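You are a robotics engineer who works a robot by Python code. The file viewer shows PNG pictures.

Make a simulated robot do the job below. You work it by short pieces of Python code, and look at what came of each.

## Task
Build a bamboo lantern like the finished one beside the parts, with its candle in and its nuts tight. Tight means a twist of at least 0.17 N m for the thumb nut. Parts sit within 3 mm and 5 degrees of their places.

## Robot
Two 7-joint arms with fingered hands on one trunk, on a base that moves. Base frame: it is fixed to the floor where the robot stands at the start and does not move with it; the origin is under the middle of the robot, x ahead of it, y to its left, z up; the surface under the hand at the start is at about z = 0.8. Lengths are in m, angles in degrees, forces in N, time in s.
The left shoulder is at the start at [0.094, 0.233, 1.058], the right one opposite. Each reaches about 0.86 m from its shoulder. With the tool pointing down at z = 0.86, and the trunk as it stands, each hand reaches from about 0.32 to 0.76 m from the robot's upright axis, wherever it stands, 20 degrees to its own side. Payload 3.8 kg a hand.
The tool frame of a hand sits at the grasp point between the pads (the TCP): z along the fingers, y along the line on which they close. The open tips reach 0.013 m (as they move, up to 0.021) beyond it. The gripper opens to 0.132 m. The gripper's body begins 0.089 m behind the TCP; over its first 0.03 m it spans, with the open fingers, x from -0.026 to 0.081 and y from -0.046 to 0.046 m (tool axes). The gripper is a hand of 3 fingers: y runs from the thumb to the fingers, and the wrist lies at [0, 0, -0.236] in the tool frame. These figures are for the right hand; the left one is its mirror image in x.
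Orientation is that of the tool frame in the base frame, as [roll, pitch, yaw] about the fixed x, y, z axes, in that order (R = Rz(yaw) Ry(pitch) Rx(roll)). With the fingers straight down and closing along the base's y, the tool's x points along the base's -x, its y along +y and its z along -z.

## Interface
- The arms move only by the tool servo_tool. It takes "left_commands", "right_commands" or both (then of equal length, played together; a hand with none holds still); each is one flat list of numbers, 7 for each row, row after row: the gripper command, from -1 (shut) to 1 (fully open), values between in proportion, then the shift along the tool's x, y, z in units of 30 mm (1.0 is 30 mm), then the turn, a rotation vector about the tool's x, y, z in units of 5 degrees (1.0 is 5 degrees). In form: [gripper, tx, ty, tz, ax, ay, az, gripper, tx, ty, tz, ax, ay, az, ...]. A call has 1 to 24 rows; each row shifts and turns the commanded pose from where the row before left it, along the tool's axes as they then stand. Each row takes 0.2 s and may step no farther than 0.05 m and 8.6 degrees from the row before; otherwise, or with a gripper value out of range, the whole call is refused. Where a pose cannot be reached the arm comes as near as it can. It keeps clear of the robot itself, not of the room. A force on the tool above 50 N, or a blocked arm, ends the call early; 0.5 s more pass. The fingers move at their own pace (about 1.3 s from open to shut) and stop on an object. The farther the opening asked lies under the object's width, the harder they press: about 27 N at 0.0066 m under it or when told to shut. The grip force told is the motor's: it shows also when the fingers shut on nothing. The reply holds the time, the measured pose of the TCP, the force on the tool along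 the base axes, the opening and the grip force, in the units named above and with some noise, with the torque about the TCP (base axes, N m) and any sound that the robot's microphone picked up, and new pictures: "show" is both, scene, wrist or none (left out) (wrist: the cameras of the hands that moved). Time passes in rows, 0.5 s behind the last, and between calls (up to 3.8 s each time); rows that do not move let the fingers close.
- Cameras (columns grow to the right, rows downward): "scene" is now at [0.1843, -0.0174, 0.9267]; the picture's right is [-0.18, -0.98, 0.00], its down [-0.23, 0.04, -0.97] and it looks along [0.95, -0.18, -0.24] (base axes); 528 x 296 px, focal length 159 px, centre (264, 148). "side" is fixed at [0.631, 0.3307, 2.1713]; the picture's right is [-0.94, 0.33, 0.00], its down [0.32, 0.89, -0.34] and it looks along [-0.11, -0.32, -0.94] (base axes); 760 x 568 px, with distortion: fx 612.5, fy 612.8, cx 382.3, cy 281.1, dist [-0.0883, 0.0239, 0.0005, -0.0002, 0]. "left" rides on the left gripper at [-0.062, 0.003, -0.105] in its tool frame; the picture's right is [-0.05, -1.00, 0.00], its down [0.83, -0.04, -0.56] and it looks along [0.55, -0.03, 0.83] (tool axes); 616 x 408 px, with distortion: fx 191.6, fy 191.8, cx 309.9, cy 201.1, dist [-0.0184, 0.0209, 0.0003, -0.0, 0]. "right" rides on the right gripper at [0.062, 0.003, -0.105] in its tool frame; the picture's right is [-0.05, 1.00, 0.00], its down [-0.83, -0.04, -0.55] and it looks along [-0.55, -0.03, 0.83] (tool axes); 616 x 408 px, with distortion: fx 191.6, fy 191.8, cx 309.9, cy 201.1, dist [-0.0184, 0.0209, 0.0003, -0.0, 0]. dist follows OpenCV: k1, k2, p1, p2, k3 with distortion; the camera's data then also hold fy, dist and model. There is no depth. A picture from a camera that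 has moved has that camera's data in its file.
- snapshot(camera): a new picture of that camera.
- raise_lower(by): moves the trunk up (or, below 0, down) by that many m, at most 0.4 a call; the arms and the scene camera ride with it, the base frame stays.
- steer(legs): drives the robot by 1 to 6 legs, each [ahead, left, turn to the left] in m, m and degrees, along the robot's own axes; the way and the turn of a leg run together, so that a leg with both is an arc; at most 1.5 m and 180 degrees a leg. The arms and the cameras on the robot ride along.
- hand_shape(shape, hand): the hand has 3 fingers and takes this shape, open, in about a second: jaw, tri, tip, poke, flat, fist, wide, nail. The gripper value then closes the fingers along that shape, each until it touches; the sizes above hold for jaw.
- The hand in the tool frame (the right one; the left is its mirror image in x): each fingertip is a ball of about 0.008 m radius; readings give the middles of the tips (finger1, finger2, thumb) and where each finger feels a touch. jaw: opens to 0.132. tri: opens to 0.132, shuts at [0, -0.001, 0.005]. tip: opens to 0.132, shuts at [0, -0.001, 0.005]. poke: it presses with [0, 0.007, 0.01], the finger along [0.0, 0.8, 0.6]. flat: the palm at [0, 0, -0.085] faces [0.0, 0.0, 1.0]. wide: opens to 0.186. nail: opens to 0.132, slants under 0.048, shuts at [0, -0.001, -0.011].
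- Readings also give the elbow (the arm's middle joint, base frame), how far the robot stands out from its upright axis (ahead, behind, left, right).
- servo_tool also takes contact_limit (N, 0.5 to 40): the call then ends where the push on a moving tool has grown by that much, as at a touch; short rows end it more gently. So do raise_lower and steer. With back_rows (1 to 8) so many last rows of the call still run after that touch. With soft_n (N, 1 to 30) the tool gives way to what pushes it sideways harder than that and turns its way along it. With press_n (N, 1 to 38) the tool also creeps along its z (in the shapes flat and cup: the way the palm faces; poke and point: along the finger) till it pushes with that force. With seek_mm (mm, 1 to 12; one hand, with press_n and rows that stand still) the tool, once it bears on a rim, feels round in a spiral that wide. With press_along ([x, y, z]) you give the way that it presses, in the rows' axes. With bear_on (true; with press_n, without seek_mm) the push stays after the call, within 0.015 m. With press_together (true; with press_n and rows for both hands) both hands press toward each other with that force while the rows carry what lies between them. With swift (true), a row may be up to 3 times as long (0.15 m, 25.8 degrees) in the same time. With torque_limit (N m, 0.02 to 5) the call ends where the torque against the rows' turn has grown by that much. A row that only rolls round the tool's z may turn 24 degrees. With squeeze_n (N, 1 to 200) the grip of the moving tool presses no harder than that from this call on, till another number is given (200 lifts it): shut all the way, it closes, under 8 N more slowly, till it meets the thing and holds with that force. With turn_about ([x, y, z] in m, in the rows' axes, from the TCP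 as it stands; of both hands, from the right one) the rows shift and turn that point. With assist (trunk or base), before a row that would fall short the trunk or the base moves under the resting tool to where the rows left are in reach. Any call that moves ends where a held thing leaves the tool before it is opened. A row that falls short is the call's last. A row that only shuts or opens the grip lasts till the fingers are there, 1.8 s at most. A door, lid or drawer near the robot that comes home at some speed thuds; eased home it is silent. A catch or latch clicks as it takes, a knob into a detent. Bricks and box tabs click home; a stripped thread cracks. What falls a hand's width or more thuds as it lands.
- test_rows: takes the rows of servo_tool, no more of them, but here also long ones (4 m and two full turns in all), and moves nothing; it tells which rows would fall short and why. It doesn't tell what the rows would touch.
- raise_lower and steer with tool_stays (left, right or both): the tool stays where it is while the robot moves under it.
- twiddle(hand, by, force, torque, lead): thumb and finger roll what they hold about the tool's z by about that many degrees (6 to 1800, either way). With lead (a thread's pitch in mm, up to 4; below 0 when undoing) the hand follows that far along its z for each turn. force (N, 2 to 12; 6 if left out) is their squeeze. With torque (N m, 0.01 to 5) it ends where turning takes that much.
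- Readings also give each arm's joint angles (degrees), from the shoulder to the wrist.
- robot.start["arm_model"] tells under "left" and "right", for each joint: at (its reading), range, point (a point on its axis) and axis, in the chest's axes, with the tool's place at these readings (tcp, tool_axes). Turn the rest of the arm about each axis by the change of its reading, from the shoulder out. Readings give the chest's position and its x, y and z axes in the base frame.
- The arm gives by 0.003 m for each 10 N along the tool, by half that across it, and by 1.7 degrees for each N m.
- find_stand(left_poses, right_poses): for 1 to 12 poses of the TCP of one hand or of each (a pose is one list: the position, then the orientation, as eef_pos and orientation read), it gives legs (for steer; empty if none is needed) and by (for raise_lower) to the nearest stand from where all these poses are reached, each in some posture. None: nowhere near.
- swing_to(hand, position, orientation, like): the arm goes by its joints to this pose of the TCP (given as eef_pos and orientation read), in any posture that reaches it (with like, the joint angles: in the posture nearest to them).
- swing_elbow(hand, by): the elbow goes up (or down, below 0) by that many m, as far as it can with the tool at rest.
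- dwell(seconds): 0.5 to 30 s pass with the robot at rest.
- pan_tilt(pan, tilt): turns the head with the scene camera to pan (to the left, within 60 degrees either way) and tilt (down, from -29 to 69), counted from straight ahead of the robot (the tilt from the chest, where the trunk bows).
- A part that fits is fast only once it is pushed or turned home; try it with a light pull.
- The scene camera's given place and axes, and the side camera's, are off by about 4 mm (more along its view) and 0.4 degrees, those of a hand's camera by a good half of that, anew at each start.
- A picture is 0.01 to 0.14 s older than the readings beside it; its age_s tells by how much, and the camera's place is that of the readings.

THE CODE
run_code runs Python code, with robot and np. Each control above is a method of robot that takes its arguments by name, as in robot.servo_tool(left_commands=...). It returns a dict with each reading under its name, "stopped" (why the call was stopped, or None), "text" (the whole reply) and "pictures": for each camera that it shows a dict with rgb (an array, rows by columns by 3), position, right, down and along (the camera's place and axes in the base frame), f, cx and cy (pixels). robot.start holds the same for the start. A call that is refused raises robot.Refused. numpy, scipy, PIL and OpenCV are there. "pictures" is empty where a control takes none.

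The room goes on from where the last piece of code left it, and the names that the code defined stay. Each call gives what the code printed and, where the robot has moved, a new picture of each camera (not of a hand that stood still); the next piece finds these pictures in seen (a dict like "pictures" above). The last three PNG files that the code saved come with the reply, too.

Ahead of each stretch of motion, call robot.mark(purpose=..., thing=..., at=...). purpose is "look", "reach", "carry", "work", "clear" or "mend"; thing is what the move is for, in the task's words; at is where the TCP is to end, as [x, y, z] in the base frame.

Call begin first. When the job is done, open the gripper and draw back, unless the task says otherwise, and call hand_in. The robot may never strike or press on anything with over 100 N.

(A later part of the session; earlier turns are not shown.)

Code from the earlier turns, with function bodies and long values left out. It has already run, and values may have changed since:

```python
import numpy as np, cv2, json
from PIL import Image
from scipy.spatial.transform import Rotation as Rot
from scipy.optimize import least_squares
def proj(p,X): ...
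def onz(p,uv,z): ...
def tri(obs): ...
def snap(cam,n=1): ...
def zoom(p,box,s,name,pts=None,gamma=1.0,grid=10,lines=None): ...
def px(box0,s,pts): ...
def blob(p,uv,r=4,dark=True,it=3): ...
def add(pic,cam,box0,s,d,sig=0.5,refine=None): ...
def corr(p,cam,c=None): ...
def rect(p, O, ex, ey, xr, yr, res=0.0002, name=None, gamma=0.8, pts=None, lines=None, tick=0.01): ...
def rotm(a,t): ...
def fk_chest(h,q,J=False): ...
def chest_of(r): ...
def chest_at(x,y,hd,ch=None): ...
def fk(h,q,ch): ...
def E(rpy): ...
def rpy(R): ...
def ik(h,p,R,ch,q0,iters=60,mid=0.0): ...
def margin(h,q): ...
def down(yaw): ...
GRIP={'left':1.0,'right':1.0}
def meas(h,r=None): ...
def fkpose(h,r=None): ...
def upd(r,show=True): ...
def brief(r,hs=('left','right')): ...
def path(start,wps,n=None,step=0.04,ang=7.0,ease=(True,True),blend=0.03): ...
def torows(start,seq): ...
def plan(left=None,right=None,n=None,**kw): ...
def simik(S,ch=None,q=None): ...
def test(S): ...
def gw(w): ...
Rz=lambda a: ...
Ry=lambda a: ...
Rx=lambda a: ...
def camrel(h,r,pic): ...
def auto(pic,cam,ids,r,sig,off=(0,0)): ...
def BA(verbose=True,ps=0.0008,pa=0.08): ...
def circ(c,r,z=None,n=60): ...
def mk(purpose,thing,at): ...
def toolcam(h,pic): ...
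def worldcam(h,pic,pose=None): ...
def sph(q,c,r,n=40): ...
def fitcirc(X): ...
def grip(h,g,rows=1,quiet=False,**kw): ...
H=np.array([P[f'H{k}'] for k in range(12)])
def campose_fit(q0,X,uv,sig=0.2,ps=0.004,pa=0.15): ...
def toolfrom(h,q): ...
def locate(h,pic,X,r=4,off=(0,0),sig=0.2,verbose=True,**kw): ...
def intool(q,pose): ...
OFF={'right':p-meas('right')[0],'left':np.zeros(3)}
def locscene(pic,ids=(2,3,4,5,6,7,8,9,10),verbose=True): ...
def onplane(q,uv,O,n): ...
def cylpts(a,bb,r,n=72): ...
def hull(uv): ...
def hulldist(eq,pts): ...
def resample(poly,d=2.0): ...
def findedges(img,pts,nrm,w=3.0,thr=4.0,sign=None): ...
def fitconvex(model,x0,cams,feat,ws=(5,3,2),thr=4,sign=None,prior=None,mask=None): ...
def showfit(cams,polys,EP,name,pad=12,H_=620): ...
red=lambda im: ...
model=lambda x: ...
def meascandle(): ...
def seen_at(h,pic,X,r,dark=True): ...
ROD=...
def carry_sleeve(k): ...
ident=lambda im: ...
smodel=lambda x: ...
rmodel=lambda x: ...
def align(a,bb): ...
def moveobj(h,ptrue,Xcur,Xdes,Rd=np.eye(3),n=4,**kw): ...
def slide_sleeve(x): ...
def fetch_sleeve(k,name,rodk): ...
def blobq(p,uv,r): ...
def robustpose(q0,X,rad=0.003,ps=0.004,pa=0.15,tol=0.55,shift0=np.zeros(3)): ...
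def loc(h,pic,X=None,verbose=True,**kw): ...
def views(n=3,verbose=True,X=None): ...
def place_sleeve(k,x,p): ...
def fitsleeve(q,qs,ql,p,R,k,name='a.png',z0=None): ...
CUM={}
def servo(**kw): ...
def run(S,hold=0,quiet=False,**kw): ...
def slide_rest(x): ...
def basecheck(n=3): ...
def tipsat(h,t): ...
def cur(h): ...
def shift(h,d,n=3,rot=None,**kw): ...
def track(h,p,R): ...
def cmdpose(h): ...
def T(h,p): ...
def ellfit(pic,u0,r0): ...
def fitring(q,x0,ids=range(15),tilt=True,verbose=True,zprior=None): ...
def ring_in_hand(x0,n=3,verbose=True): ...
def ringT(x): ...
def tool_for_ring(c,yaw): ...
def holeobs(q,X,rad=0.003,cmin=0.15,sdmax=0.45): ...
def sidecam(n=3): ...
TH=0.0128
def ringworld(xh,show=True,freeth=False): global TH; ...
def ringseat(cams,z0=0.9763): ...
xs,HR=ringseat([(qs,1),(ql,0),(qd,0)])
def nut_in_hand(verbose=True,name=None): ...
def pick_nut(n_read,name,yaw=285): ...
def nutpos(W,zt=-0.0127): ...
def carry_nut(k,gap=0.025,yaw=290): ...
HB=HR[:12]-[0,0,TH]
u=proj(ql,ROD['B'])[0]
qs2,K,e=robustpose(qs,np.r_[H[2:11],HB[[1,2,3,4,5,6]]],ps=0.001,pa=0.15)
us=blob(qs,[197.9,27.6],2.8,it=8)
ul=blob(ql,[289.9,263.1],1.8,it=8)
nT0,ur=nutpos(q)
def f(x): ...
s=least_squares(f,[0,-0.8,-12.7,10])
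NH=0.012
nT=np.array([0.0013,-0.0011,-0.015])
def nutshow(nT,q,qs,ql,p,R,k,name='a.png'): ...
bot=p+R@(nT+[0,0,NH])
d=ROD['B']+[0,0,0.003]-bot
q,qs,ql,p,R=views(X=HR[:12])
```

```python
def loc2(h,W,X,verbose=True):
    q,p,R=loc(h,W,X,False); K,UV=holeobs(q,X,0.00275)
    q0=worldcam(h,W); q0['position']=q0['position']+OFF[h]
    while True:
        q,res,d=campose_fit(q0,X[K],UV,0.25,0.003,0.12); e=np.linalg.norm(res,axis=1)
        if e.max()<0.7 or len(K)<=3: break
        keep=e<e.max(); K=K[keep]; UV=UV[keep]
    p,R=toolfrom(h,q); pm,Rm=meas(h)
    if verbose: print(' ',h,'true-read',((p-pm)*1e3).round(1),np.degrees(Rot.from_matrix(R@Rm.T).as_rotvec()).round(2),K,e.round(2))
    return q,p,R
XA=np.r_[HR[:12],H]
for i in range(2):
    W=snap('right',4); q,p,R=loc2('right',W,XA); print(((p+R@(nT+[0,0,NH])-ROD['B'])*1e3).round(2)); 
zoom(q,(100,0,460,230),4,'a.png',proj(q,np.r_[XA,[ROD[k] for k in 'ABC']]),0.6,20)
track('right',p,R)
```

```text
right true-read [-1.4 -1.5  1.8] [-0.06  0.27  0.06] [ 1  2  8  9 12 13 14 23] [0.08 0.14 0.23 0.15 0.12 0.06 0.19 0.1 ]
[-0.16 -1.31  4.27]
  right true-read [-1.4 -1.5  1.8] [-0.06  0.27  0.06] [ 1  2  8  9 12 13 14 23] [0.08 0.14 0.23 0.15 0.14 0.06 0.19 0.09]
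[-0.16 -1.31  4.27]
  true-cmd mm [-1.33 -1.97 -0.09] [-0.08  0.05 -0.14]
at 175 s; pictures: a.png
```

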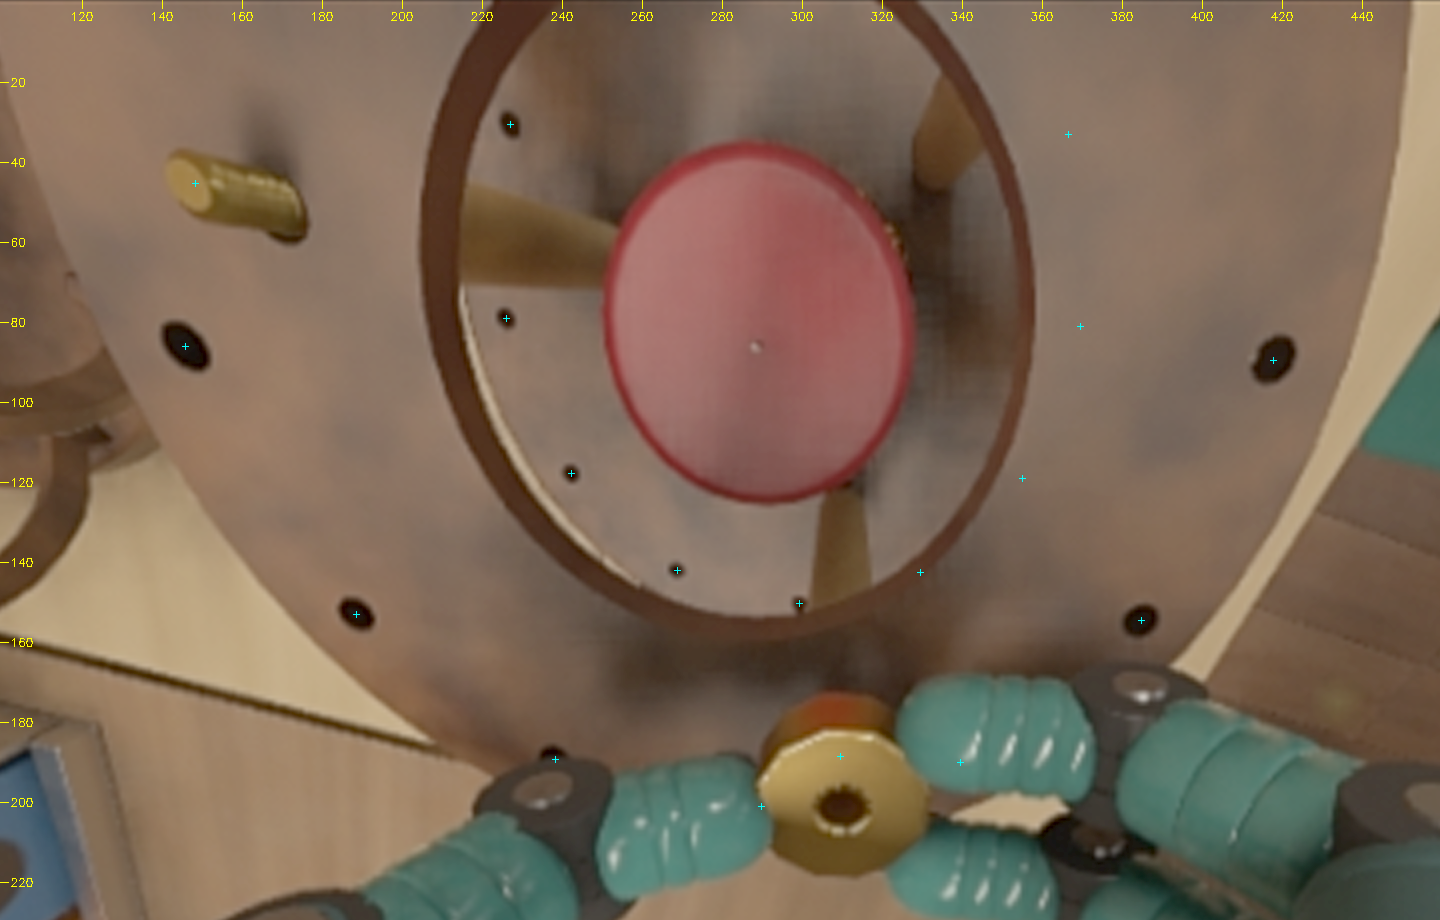

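```python
r=shift('right',[0.0002,0.0011,-0.003],2,quiet=True)
r=upd(servo(right_commands=[-1,0,0,0,0,0,0]*6,press_n=3),False); brief(r,['right'])
def nviews(k,name='a.png'):
    global q,qs,ql,p,R
    W=snap('right',2); q,p,R=loc2('right',W,XA); Sc=snap('scene',2); WL=snap('left',2)
    qs,K,e=robustpose(corr(Sc,'scene'),np.r_[H[2:11],HB[1:7]],ps=0.001,pa=0.15); ql,pl,Rl=loc('left',WL,HR[:12],False)
    nutshow(nT,q,qs,ql,p,R,k,name)
nviews('B'); print(nutpos(q,-0.015))
```

```text
t 177.0 stopped: None
  right [0.4368, 0.1644, 0.98] [-179.8, -0.1, -70.2] F [-0.3, -0.5, -0.1] T [0.0, -0.01, -0.02] w 0.0147 g 8.3 q [135.2, 43.0, -71.9, 105.6, -67.8, 94.4, 104.6]
  | left_mean force: [0.15, -0.06, -0.35]
  | right_mean force: [0.15, 0.08, -0.41]
  | right_touch: [[0.0085, 0.0093, -0.0086], [-0.007, 0.007, -0.0075], [0.0029, -0.0134, -0.0118]]
  | right joints allow a turn about the tool's z of: [90.0, -280.0]
  right true-read [-1.8 -1.8  1.1] [-0.03  0.22  0.06] [ 1  2  8  9 12 13 14 15 23] [0.2  0.12 0.23 0.12 0.22 0.16 0.17 0.33 0.13]
nut bottom - rod tip mm [ 0.43 -0.12 -5.15]
(array([ 0.0006, -0.0015, -0.015 ]), array([309.8354, 202.5437]))
at 177 s; pictures: scene, right, side, a.png
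```

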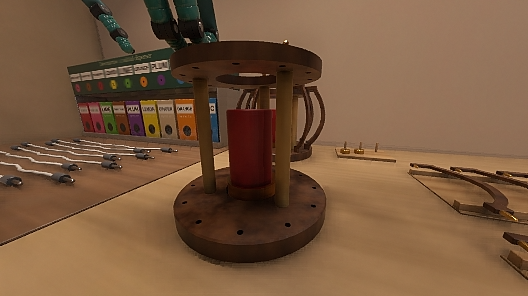

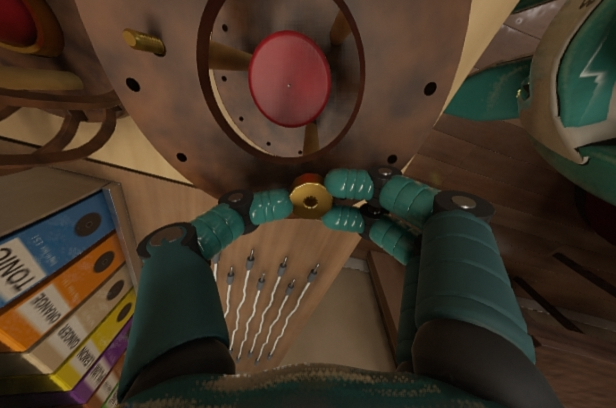

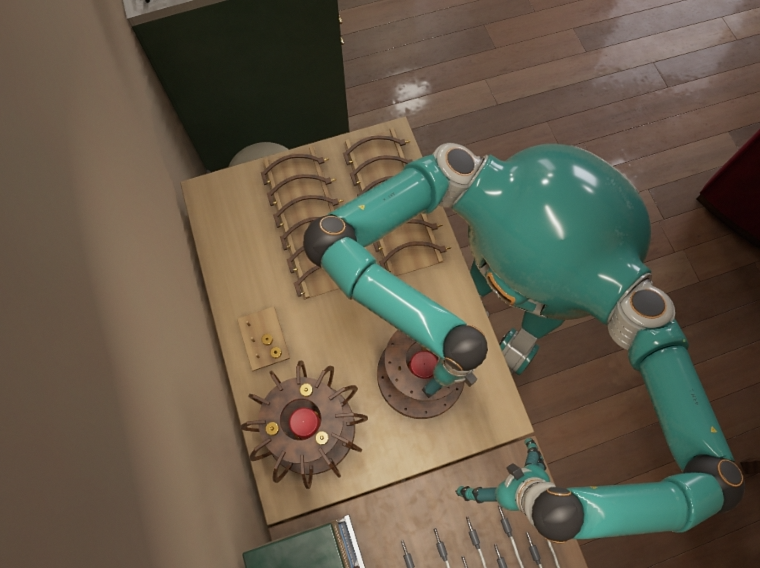

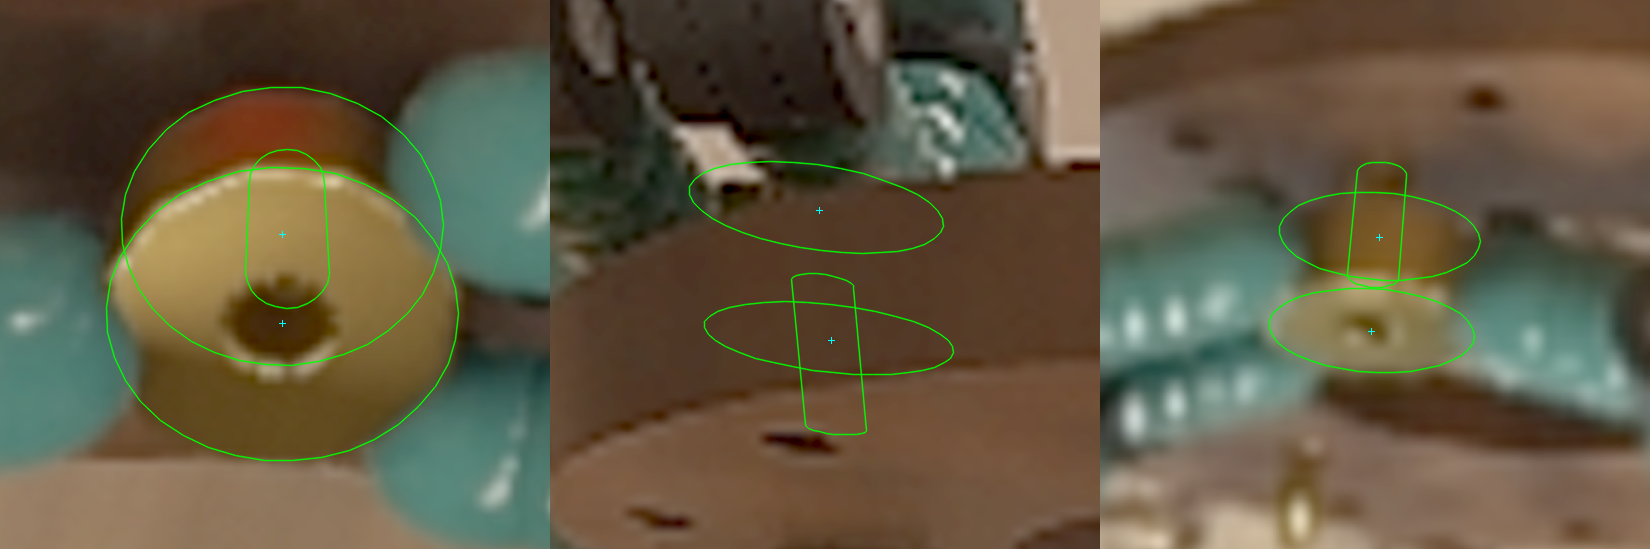

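```python
r=upd(servo(right_commands=[-1,0,0,0,0,0,0]*6,press_n=3),False); brief(r,['right'])
nviews('B'); print(nutpos(q,-0.015))
```

```text
t 178.4 stopped: None
  right [0.4355, 0.163, 0.9752] [-179.8, -0.1, -70.2] F [-0.4, 0.4, 1.4] T [-0.02, 0.01, 0.0] w 0.0147 g 8.0 q [134.7, 43.0, -72.2, 106.1, -68.4, 93.8, 104.8]
  | left_mean force: [-0.2, -0.04, -0.23]
  | right_mean force: [-0.03, -0.06, 0.13]
  | right_touch: [[0.0077, 0.0096, -0.0082], [-0.0062, 0.0068, -0.0054], [0.0015, -0.0134, -0.0126]]
  | right joints allow a turn about the tool's z of: [70.0, -280.0]
  right true-read [-0.8 -0.2  0.3] [-0.01  0.27  0.09] [ 1  2  8  9 12 13 14 15 23] [0.08 0.13 0.25 0.18 0.24 0.2  0.23 0.3  0.07]
nut bottom - rod tip mm [  0.08   0.01 -10.85]
(array([-0.0011, -0.002 , -0.015 ]), array([308.9684, 205.1421]))
at 178 s; pictures: scene, right, side, a.png
```

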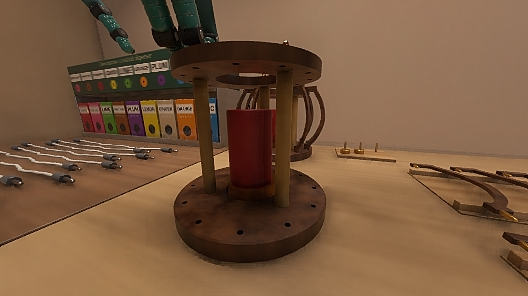

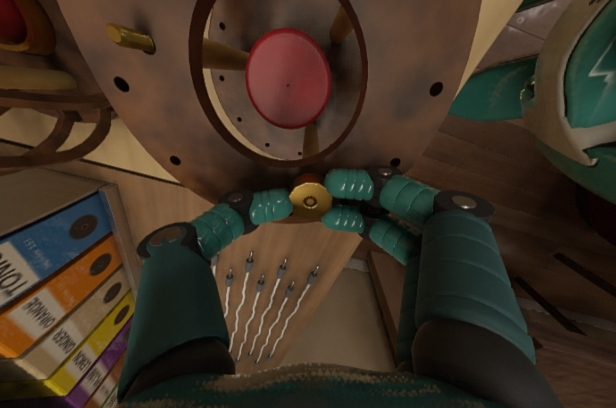

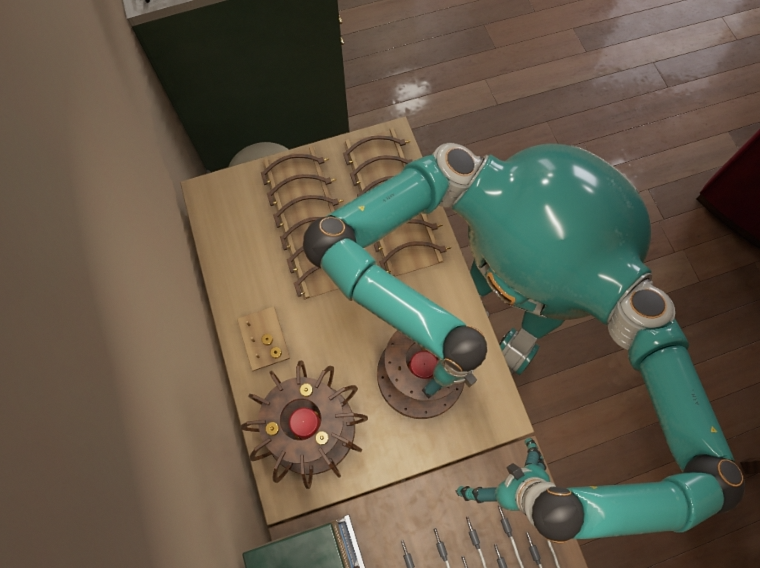

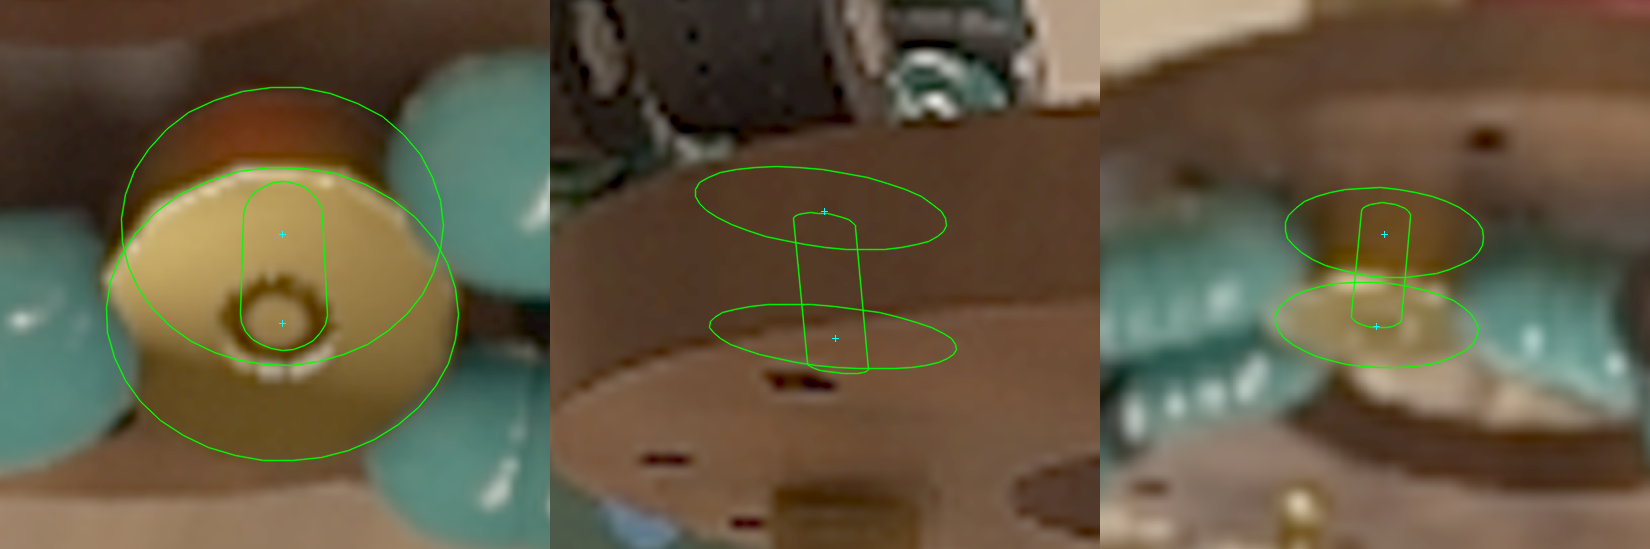

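```python
mk('work','first thumb nut',[0.4355,0.163,0.973])
r=upd(robot.twiddle(hand='right',by=360,force=6,torque=0.2,lead=1.0),False); CUM.pop('right',None); brief(r,['right']); print(r['right_fingertips'])
nviews('B'); basecheck()
```

```text
t 204.3 stopped: None
  right [0.4376, 0.1633, 0.9728] [-179.9, -0.3, -69.7] F [0.6, 0.4, 0.0] T [0.02, 0.03, -0.01] w 0.0224 g 0.1 q [129.3, 40.9, -64.4, 105.8, -71.8, 100.5, 106.4]
  | left_mean force: [-0.06, 0.11, -0.01]
  | right_mean force: [0.19, -0.16, -0.12]
  | fingers rolled: 360.0
  | strokes: 3
[[0.0116, 0.0195, -0.0101], [-0.0117, 0.0194, -0.0092], [0.0003, -0.0212, -0.0123]]
  right true-read [-1.5 -2.   0.8] [-0.14  0.33  0.09] [ 2  8  9 11 12 13 14 15 23] [0.12 0.3  0.22 0.07 0.17 0.09 0.18 0.06 0.1 ]
nut bottom - rod tip mm [  1.49  -1.38 -12.65]
base shift mm, deg [-0.07 -0.24  0.1 ] n 7
at 204 s; pictures: scene, right, side, a.png
```

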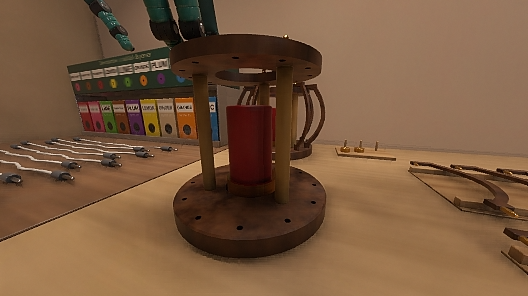

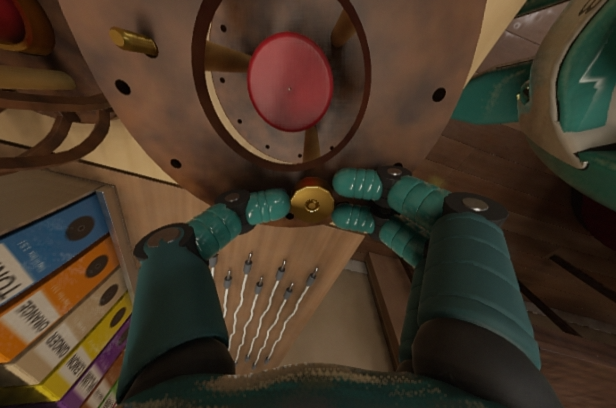

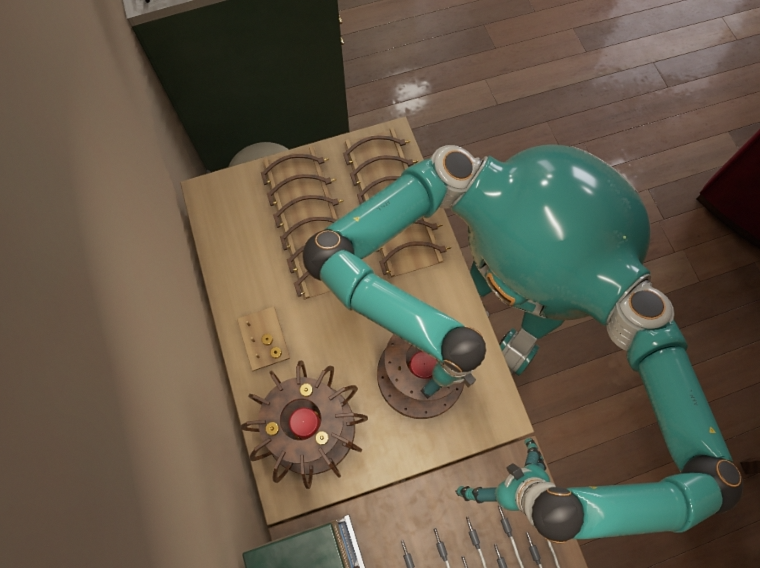

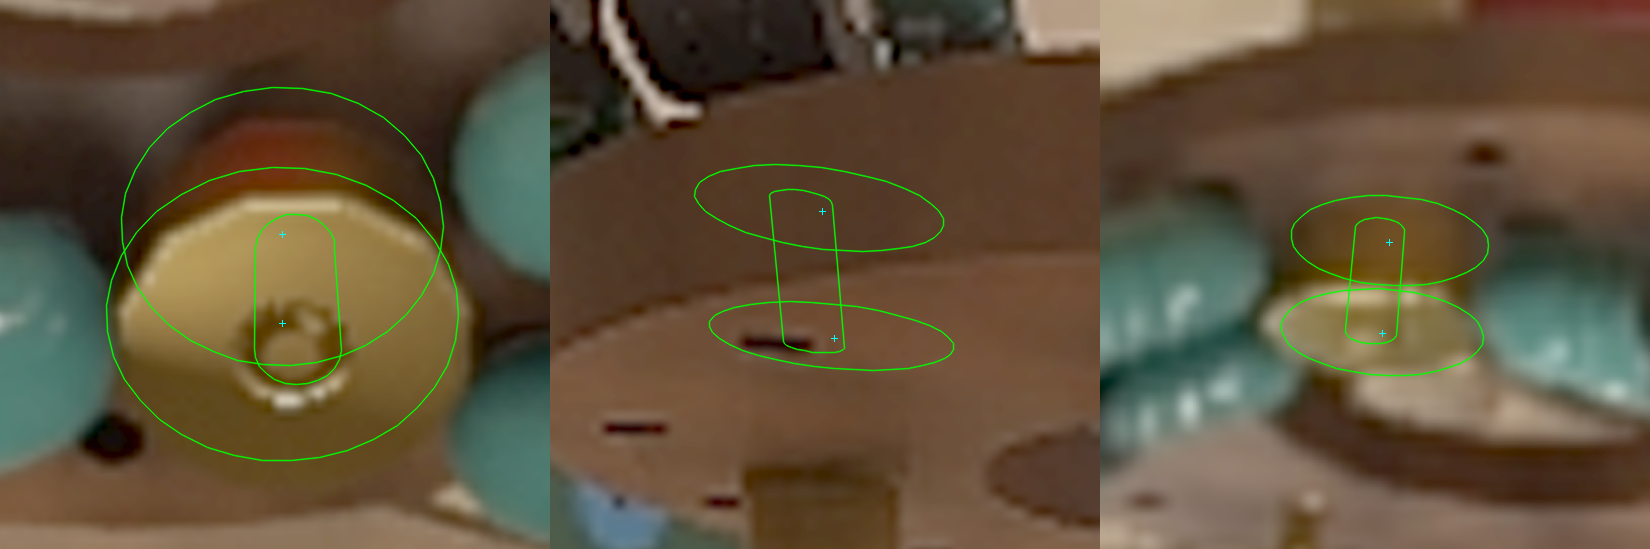

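```python
r=upd(robot.twiddle(hand='right',by=900,force=6,torque=0.2,lead=0.3),False); CUM.pop('right',None); brief(r,['right']); print(r['right_fingertips'])
nT=np.array([0,0,-0.0145]); nviews('B'); basecheck()
```

```text
t 269.4 stopped: None
  right [0.4364, 0.1643, 0.9725] [179.7, 0.0, -70.3] F [-0.4, 1.1, 0.5] T [-0.01, -0.02, 0.01] w 0.0235 g 0.0 q [125.2, 39.1, -59.4, 105.9, -74.5, 104.4, 108.2]
  | left_mean force: [-0.11, 0.0, -0.22]
  | right_mean force: [0.06, 0.01, 0.15]
  | fingers rolled: 900.0
  | strokes: 7
[[0.0119, 0.0196, -0.0105], [-0.0121, 0.019, -0.0113], [0.0003, -0.0221, -0.0123]]
  right true-read [-1.3 -2.4 -0.5] [-0.22  0.11  0.14] [ 8  9 11 12 13 14 15 23] [0.37 0.04 0.25 0.21 0.18 0.09 0.21 0.21]
nut bottom - rod tip mm [ -0.99  -0.02 -14.75]
base shift mm, deg [-0.01 -0.27  0.09] n 7
at 269 s; pictures: scene, side, a.png
```

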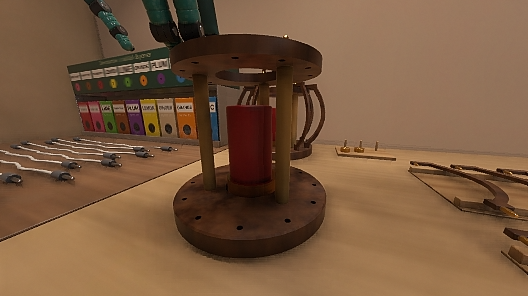

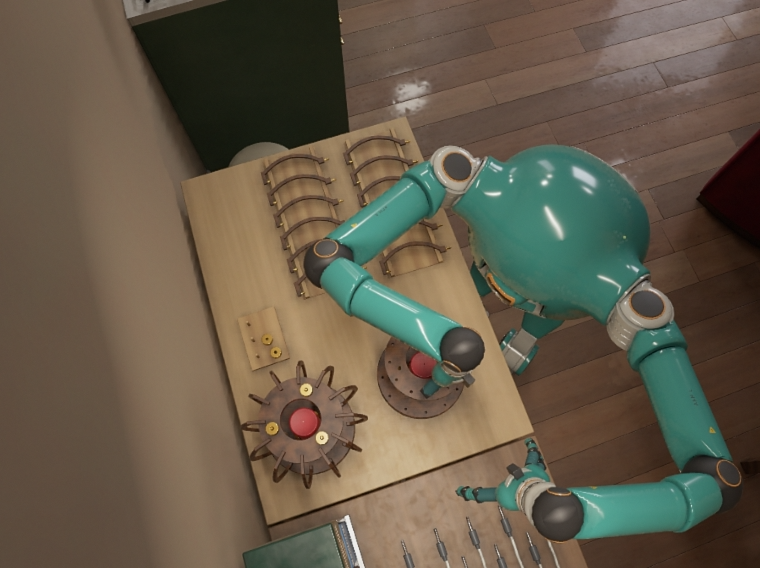

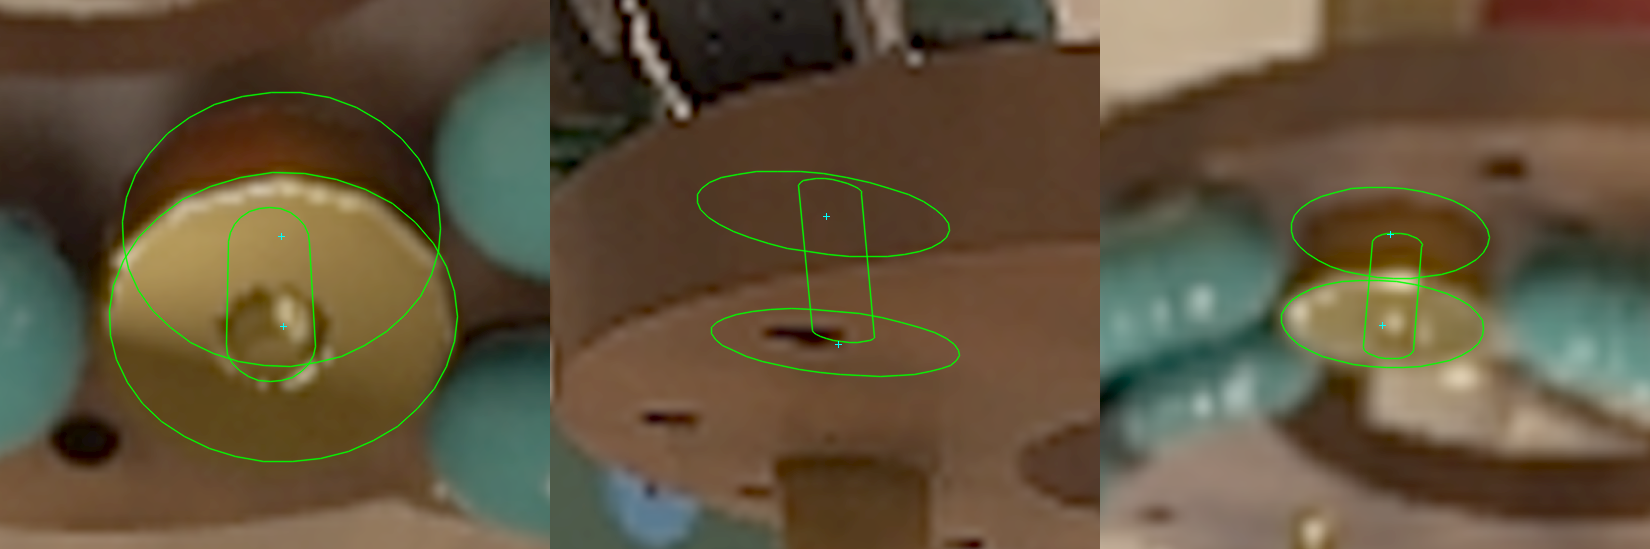

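```python
print(r['text'])
W=snap('right',4); q,p,R=loc2('right',W,XA)
ims=[]
for z in (0.9878,0.9888):
    top=np.r_[ROD['B'][:2],z]; bot=top-[0,0,0.012]
    cp=cylpts(bot,top,0.012,36); rd=cylpts(top,ROD['B'],0.003,24)
    L=[proj(q,np.r_[cp[:36],cp[:1]]),proj(q,np.r_[cp[36:],cp[36:37]]),proj(q,rd[:24]),proj(q,rd[24:])]
    ims.append(zoom(q,(280,168,340,228),13,None,None,0.6,10,L))
Image.fromarray(np.hstack(ims)).save('a.png')
WL=snap('left',4); ql,pl,Rl=loc('left',WL,HR[:12]); ims=[]
u=proj(ql,top)[0]
for z in (0.9878,0.9888):
    top=np.r_[ROD['B'][:2],z]; bot=top-[0,0,0.012]
    cp=cylpts(bot,top,0.012,36); rd=cylpts(top,ROD['B'],0.003,24)
    L=[proj(ql,np.r_[cp[:36],cp[:1]]),proj(ql,np.r_[cp[36:],cp[36:37]]),proj(ql,rd[:24]),proj(ql,rd[24:])]
    ims.append(zoom(ql,(u[0]-18,u[1]-18,u[0]+18,u[1]+14),20,None,None,0.6,10,L if z<0.988 else None))
Image.fromarray(np.hstack(ims)).save('b.png')
```

```text
clock: 269.4
left_eef_pos: [0.4265, 0.361, 1.0417]
left_orientation: [-179.9, -20.1, -80.1]
left_ft_force: [-0.3, 0.0, -0.2]
left_mean force: [-0.11, 0.0, -0.22]
left_torque: [-0.01, 0.0, 0.0]
left_gripper_width: 0.132
left_finger_force: 0.1
left_shape: jaw
left_fingertips: [[-0.0123, 0.0735, 0.005], [0.0118, 0.0738, 0.0046], [0.0001, -0.0753, 0.0038]]
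left_joint angles: [128.8, 79.3, -71.0, 93.9, -52.7, 97.3, 31.2]
left_elbow: [0.1339, 0.4949, 1.1645]
right_eef_pos: [0.4364, 0.1643, 0.9725]
right_orientation: [179.7, 0.0, -70.3]
right_ft_force: [-0.4, 1.1, 0.5]
right_mean force: [0.06, 0.01, 0.15]
right_torque: [-0.01, -0.02, 0.01]
right_gripper_width: 0.0235
right_finger_force: 0.0
right_shape: nail
right_fingertips: [[0.0119, 0.0196, -0.0105], [-0.0121, 0.019, -0.0113], [0.0003, -0.0221, -0.0123]]
right_joint angles: [125.2, 39.1, -59.4, 105.9, -74.5, 104.4, 108.2]
right_elbow: [0.5913, -0.0805, 1.1219]
trunk travel left (down, up): [-0.351, 0.13]
robot x, y, heading: [0.1005, -0.0508, 29.9]
stands out: [0.568, 0.28, 0.526, 0.331]
chest position: [0.143, -0.0283, 1.051]
chest axes: [[0.7575, 0.4375, -0.4845], [-0.5001, 0.866, 0.0], [0.4195, 0.2423, 0.8748]]
head pan, tilt: [-10.6, 13.7]
fingers rolled: 900.0
strokes: 7
  right true-read [-1.3 -2.4 -0.5] [-0.22  0.11  0.15] [ 8  9 11 12 13 14 15 23] [0.38 0.04 0.27 0.22 0.17 0.09 0.2  0.2 ]
  left true-read [-2.3 -1.4 -0.3] [-0.1   0.05  0.1 ] n 5 maxres 0.4
at 269 s; pictures: a.png, b.png
```

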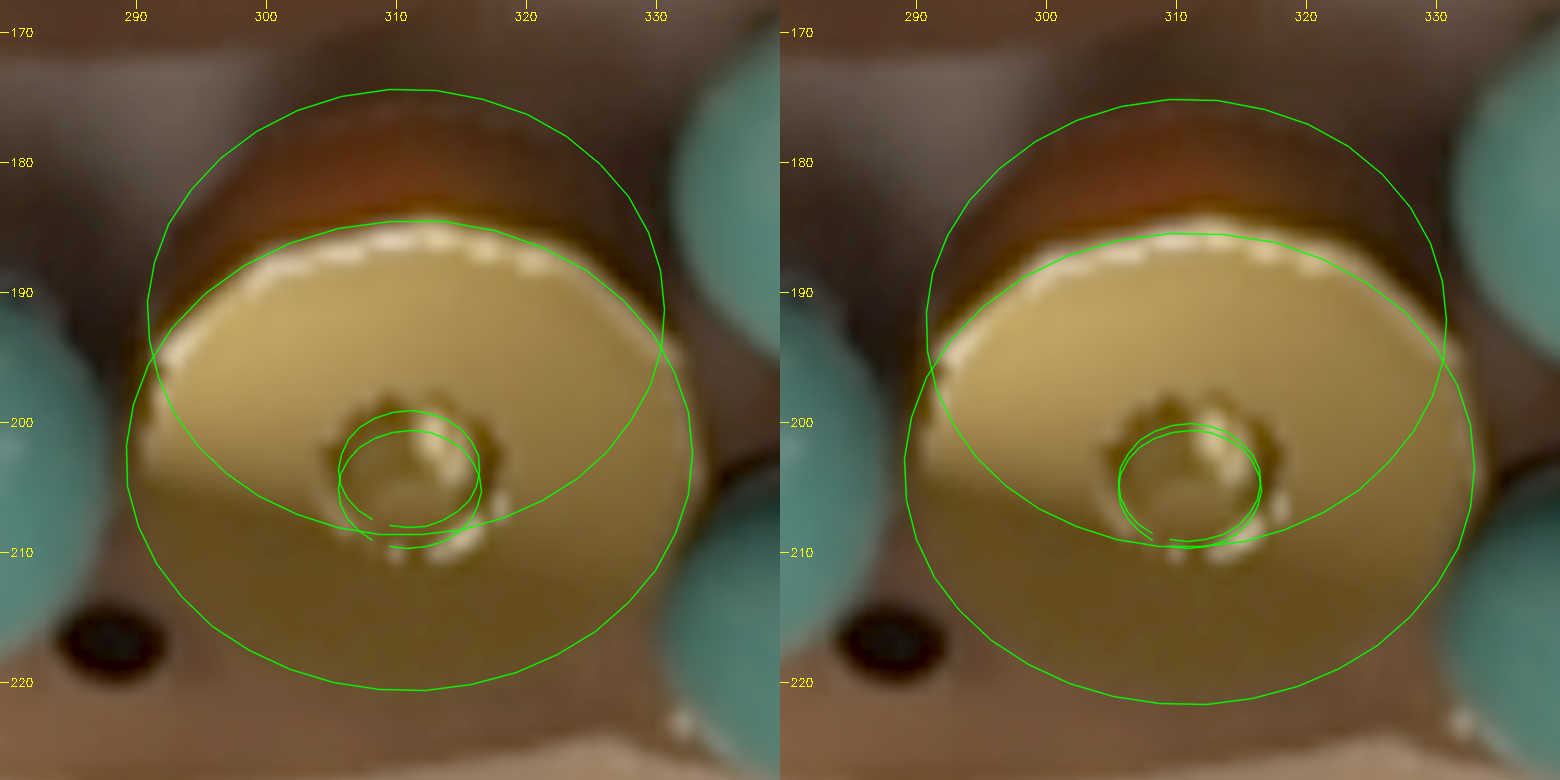

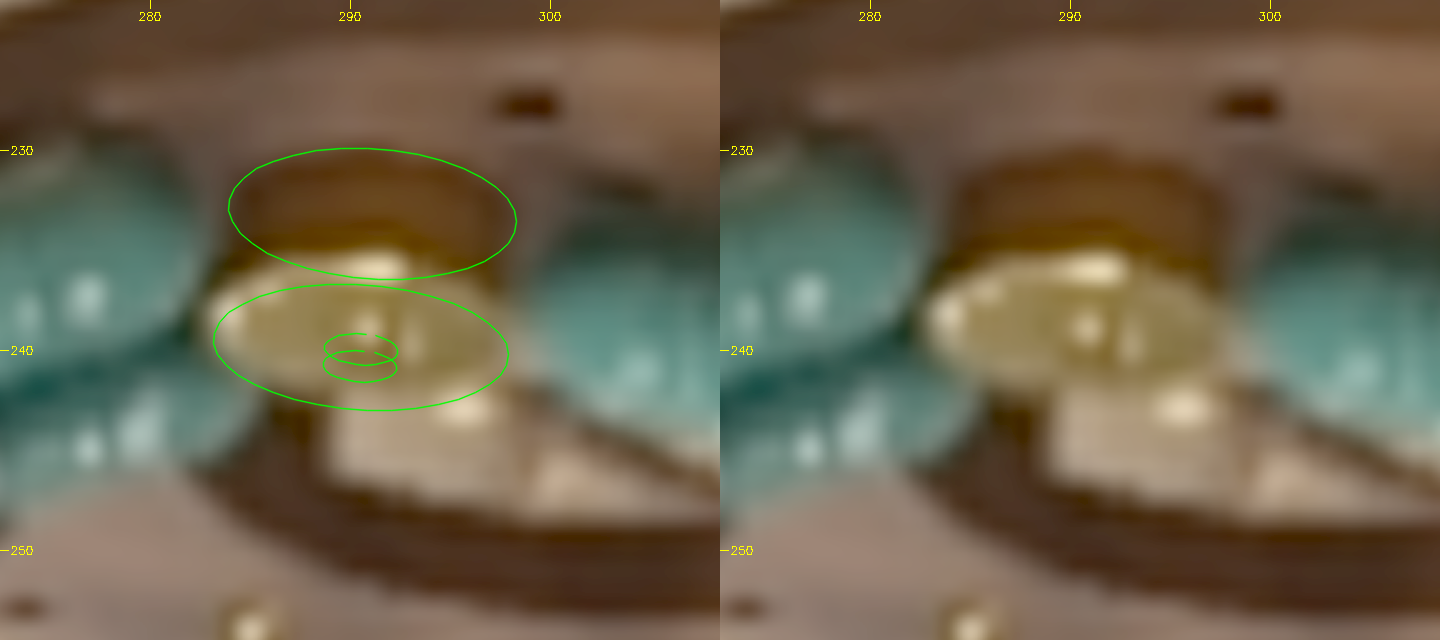

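```python
r=grip('right',-1,1,squeeze_n=18)
r=upd(servo(right_commands=[-1,0,0,0,0,0,0.6]*22,torque_limit=0.2),False); brief(r,['right']); CUM.pop('right',None)
r=upd(robot.dwell(seconds=0.5),False); brief(r,['right'])
W=snap('right',2); zoom(W,(260,150,360,250),8,'a.png',None,0.6,10); basecheck()
```

```text
t 270.3 stopped: None
  right [0.4361, 0.1641, 0.9723] [179.7, 0.1, -70.3] F [-0.9, -0.3, 0.5] T [-0.02, 0.09, 0.07] w 0.0151 g 17.9 q [125.2, 39.1, -59.4, 105.9, -74.4, 104.3, 108.2]
  | left_mean force: [0.16, -0.13, -0.03]
  | right_mean force: [-0.19, 0.22, 0.62]
  | right_touch: [[0.0068, 0.0108, -0.0048], [-0.0067, 0.0085, -0.0055], [0.0013, -0.0117, -0.0119]]
  | right joints allow a turn about the tool's z of: [70.0, -280.0]
  tips [[0.0118, 0.0151, -0.0103], [-0.0122, 0.0137, -0.0119], [0.0004, -0.0187, -0.0122]]
t 275.2 stopped: None
  right [0.4361, 0.1641, 0.9727] [179.9, -0.3, -136.6] F [-2.1, 1.7, -0.2] T [0.09, 0.1, 0.07] w 0.0135 g 18.4 q [135.9, 43.7, -72.9, 106.1, -67.3, 93.4, 170.5]
  | right_touch: [[0.0074, 0.0102, -0.0039], [-0.0083, 0.0097, -0.0047], [0.0012, -0.0121, -0.0112]]
  | right joints allow a turn about the tool's z of: [0.0, -340.0]
t 275.8 stopped: None
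  right [0.4362, 0.1643, 0.9727] [179.7, -0.2, -136.3] F [-2.5, 0.5, 0.2] T [0.09, 0.09, 0.08] w 0.0135 g 18.4 q [135.8, 43.7, -72.8, 106.1, -67.4, 93.3, 170.3]
  | left_mean force: [-0.21, -0.03, -0.07]
  | right_mean force: [-2.48, -0.32, -0.04]
  | right_touch: [[0.0073, 0.0105, -0.0043], [-0.0074, 0.0112, -0.0039], [0.0011, -0.0118, -0.0107]]
base shift mm, deg [-0.55 -0.31  0.12] n 7
at 276 s; pictures: scene, right, side, a.png
```

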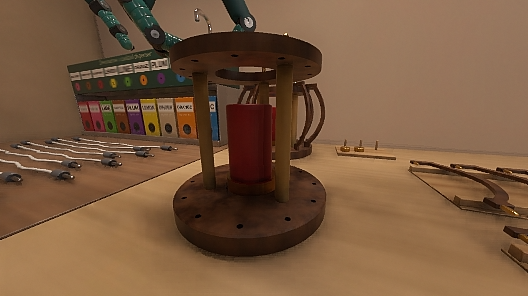

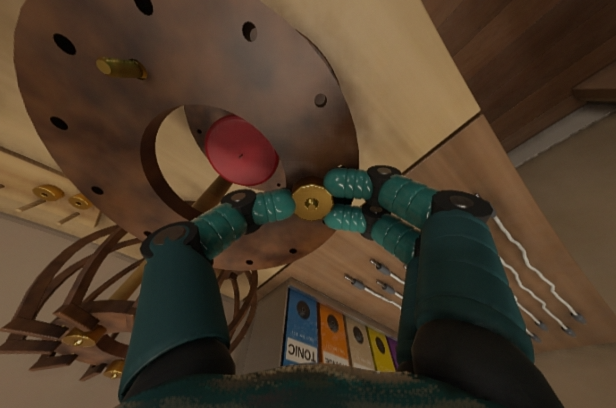

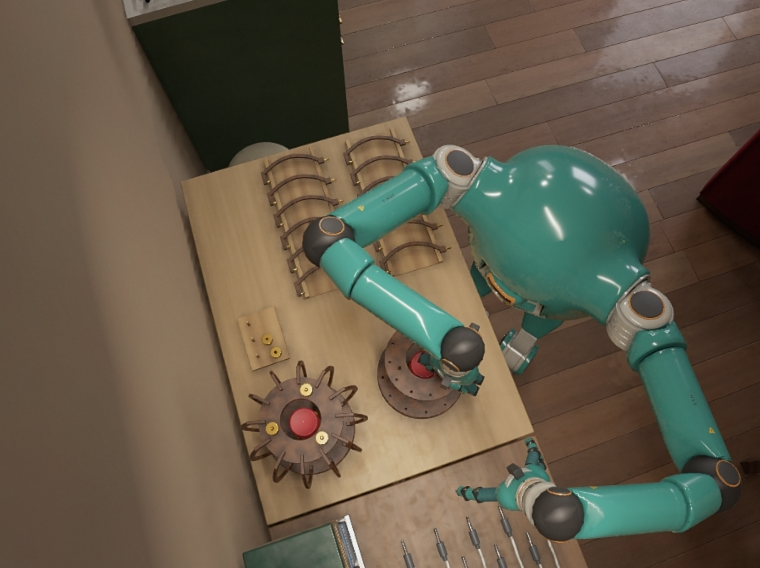

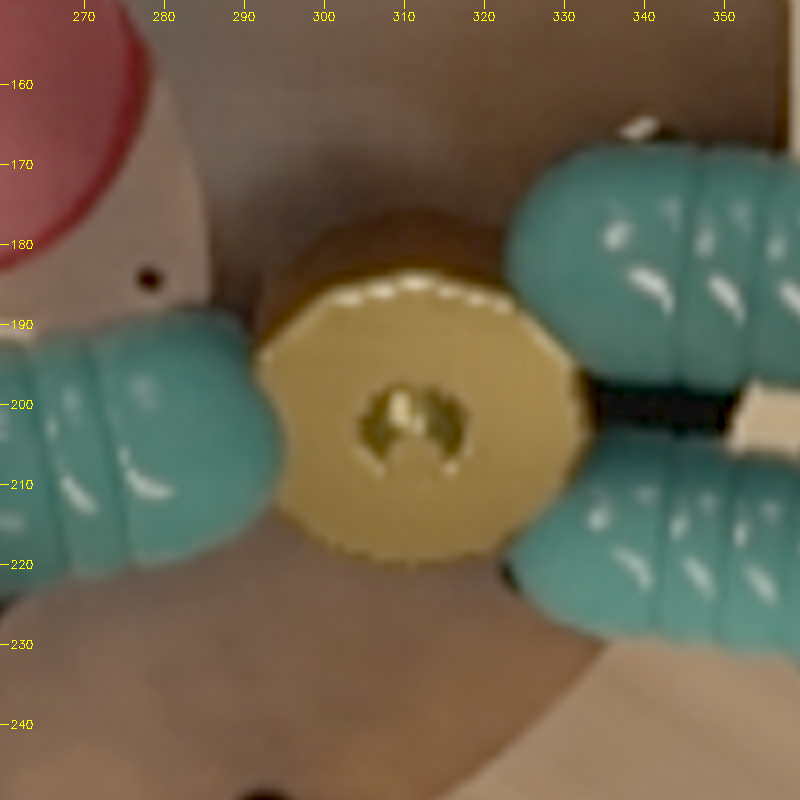

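```python
g=gw(0.024)
r=upd(servo(right_commands=[g,0,0,0,0,0,0]*3+[g,0,0,0,0,0,-4.3]*4),False); GRIP['right']=g; brief(r,['right'])
r=upd(robot.twiddle(hand='right',by=540,force=9,torque=0.11,lead=0.2),False); CUM.pop('right',None); brief(r,['right']); print(r['right_fingertips'])
basecheck(); WL=snap('left',4); ql,pl,Rl=loc('left',WL,HR[:12]); ims=[]
top=np.r_[ROD['B'][:2],0.9858]; bot=top-[0,0,0.010]; u=proj(ql,top)[0]
cp=cylpts(bot,top,0.012,36); rd=cylpts(top,ROD['B'],0.003,24)
L=[proj(ql,np.r_[cp[:36],cp[:1]]),proj(ql,np.r_[cp[36:],cp[36:37]]),proj(ql,rd[:24]),proj(ql,rd[24:])]
Image.fromarray(np.hstack([zoom(ql,(u[0]-18,u[1]-18,u[0]+18,u[1]+14),20,None,None,0.6,10,l) for l in (L,None)])).save('b.png')
```

```text
t 278.5 stopped: None
  right [0.4366, 0.1621, 0.9718] [179.7, 0.0, -50.3] F [0.5, 0.4, 2.4] T [-0.01, -0.03, 0.03] w 0.024 g 0.0 q [127.9, 40.6, -63.5, 106.1, -72.6, 100.9, 87.3]
  | right_touch: [[0.0119, 0.0161, -0.0028], [-0.0104, 0.0153, -0.0027], [0.0001, -0.0215, -0.0032]]
  | right joints allow a turn about the tool's z of: [90.0, -260.0]
t 311.1 stopped: the grip shut on nothing
  right [0.4371, 0.1616, 0.9836] [178.6, 0.5, -60.4] F [-0.2, -0.1, -0.4] T [0.0, 0.03, 0.01] w 0.0 g 8.5 q [129.0, 41.1, -63.0, 104.6, -70.5, 101.3, 96.4]
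  | left_mean force: [-0.12, 0.16, 0.02]
  | right_mean force: [0.02, -0.07, -0.07]
  | fingers rolled: 204.0
  | strokes: 2
  | stopped: the grip shut on nothing
[[0.0119, 0.0021, -0.0115], [-0.0122, 0.0031, -0.0114], [0.0006, -0.0062, -0.0123]]
base shift mm, deg [-3.6  12.92 -0.18] n 1
Traceback (most recent call last):
  File "code93", line 4, in <module>
    basecheck(); WL=snap('left',4); ql,pl,Rl=loc('left',WL,HR[:12]); ims=[]
                                             ~~~^^^^^^^^^^^^^^^^^^^
  File "code48", line 23, in loc
    q0=worldcam(h,pic); q,K,e=robustpose(q0,H if X is None else X,shift0=OFF[h],**kw)
                              ~~~~~~~~~~^^^^^^^^^^^^^^^^^^^^^^^^^^^^^^^^^^^^^^^^^^^^^
  File "code48", line 18, in robustpose
    q,res,d=campose_fit(q0,X[K],UV,0.2,ps,pa); e=np.linalg.norm(res,axis=1)
                           ~^^^
IndexError: arrays used as indices must be of integer (or boolean) type
at 311 s; pictures: scene, right, side
```

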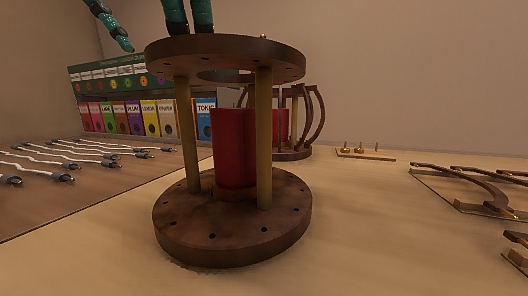

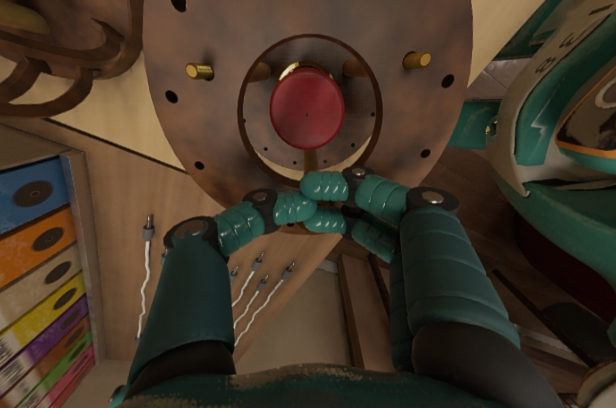

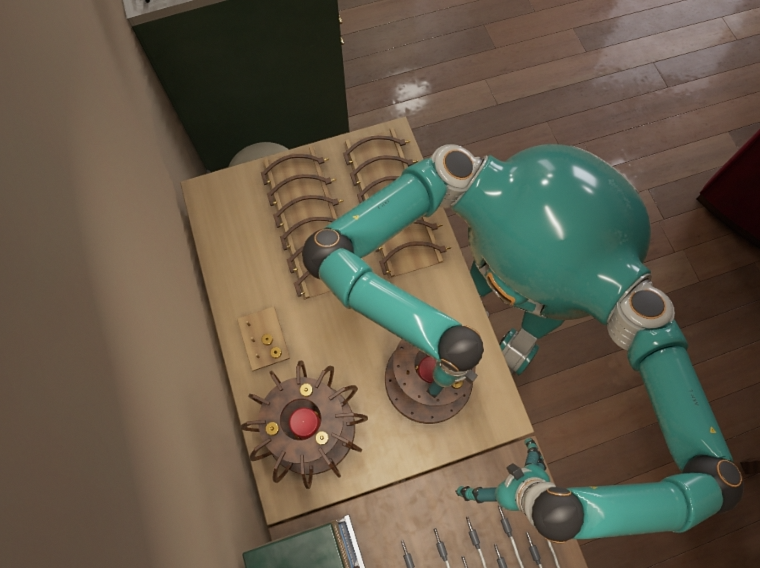

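```python
print(r['text'])
W=snap('right',3); Sc=snap('scene',3); WL=snap('left',3); Sd=snap('side',3)
zoom(Sc,(130,10,340,280),4,'a.png',None,0.7,20)
zoom(WL,(220,140,380,300),6,'b.png',None,0.7,20)
zoom(Sd,(370,325,490,435),8,'c.png',None,0.7,20)
```

```text
clock: 311.1
left_eef_pos: [0.4265, 0.361, 1.0417]
left_orientation: [-179.9, -20.1, -80.1]
left_ft_force: [0.2, 0.1, 0.0]
left_mean force: [-0.12, 0.16, 0.02]
left_torque: [0.02, 0.0, 0.0]
left_gripper_width: 0.132
left_finger_force: 0.0
left_shape: jaw
left_fingertips: [[-0.0123, 0.0735, 0.005], [0.0118, 0.0738, 0.0046], [0.0001, -0.0753, 0.0038]]
left_joint angles: [128.1, 79.3, -70.8, 94.1, -52.9, 97.1, 31.2]
left_elbow: [0.1351, 0.4978, 1.1665]
right_eef_pos: [0.4371, 0.1616, 0.9836]
right_orientation: [178.6, 0.5, -60.4]
right_ft_force: [-0.2, -0.1, -0.4]
right_mean force: [0.02, -0.07, -0.07]
right_torque: [0.0, 0.03, 0.01]
right_gripper_width: 0.0
right_finger_force: 8.5
right_shape: nail
right_fingertips: [[0.0119, 0.0021, -0.0115], [-0.0122, 0.0031, -0.0114], [0.0006, -0.0062, -0.0123]]
right_joint angles: [129.0, 41.1, -63.0, 104.6, -70.5, 101.3, 96.4]
right_elbow: [0.5889, -0.0861, 1.1486]
trunk travel left (down, up): [-0.353, 0.128]
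robot x, y, heading: [0.1005, -0.0508, 29.9]
stands out: [0.568, 0.28, 0.526, 0.333]
chest position: [0.143, -0.0283, 1.053]
chest axes: [[0.7589, 0.4383, -0.4816], [-0.5001, 0.866, 0.0], [0.4171, 0.2409, 0.8764]]
head pan, tilt: [-10.6, 13.7]
fingers rolled: 204.0
strokes: 2
stopped: the grip shut on nothing
at 311 s; pictures: a.png, b.png, c.png
```

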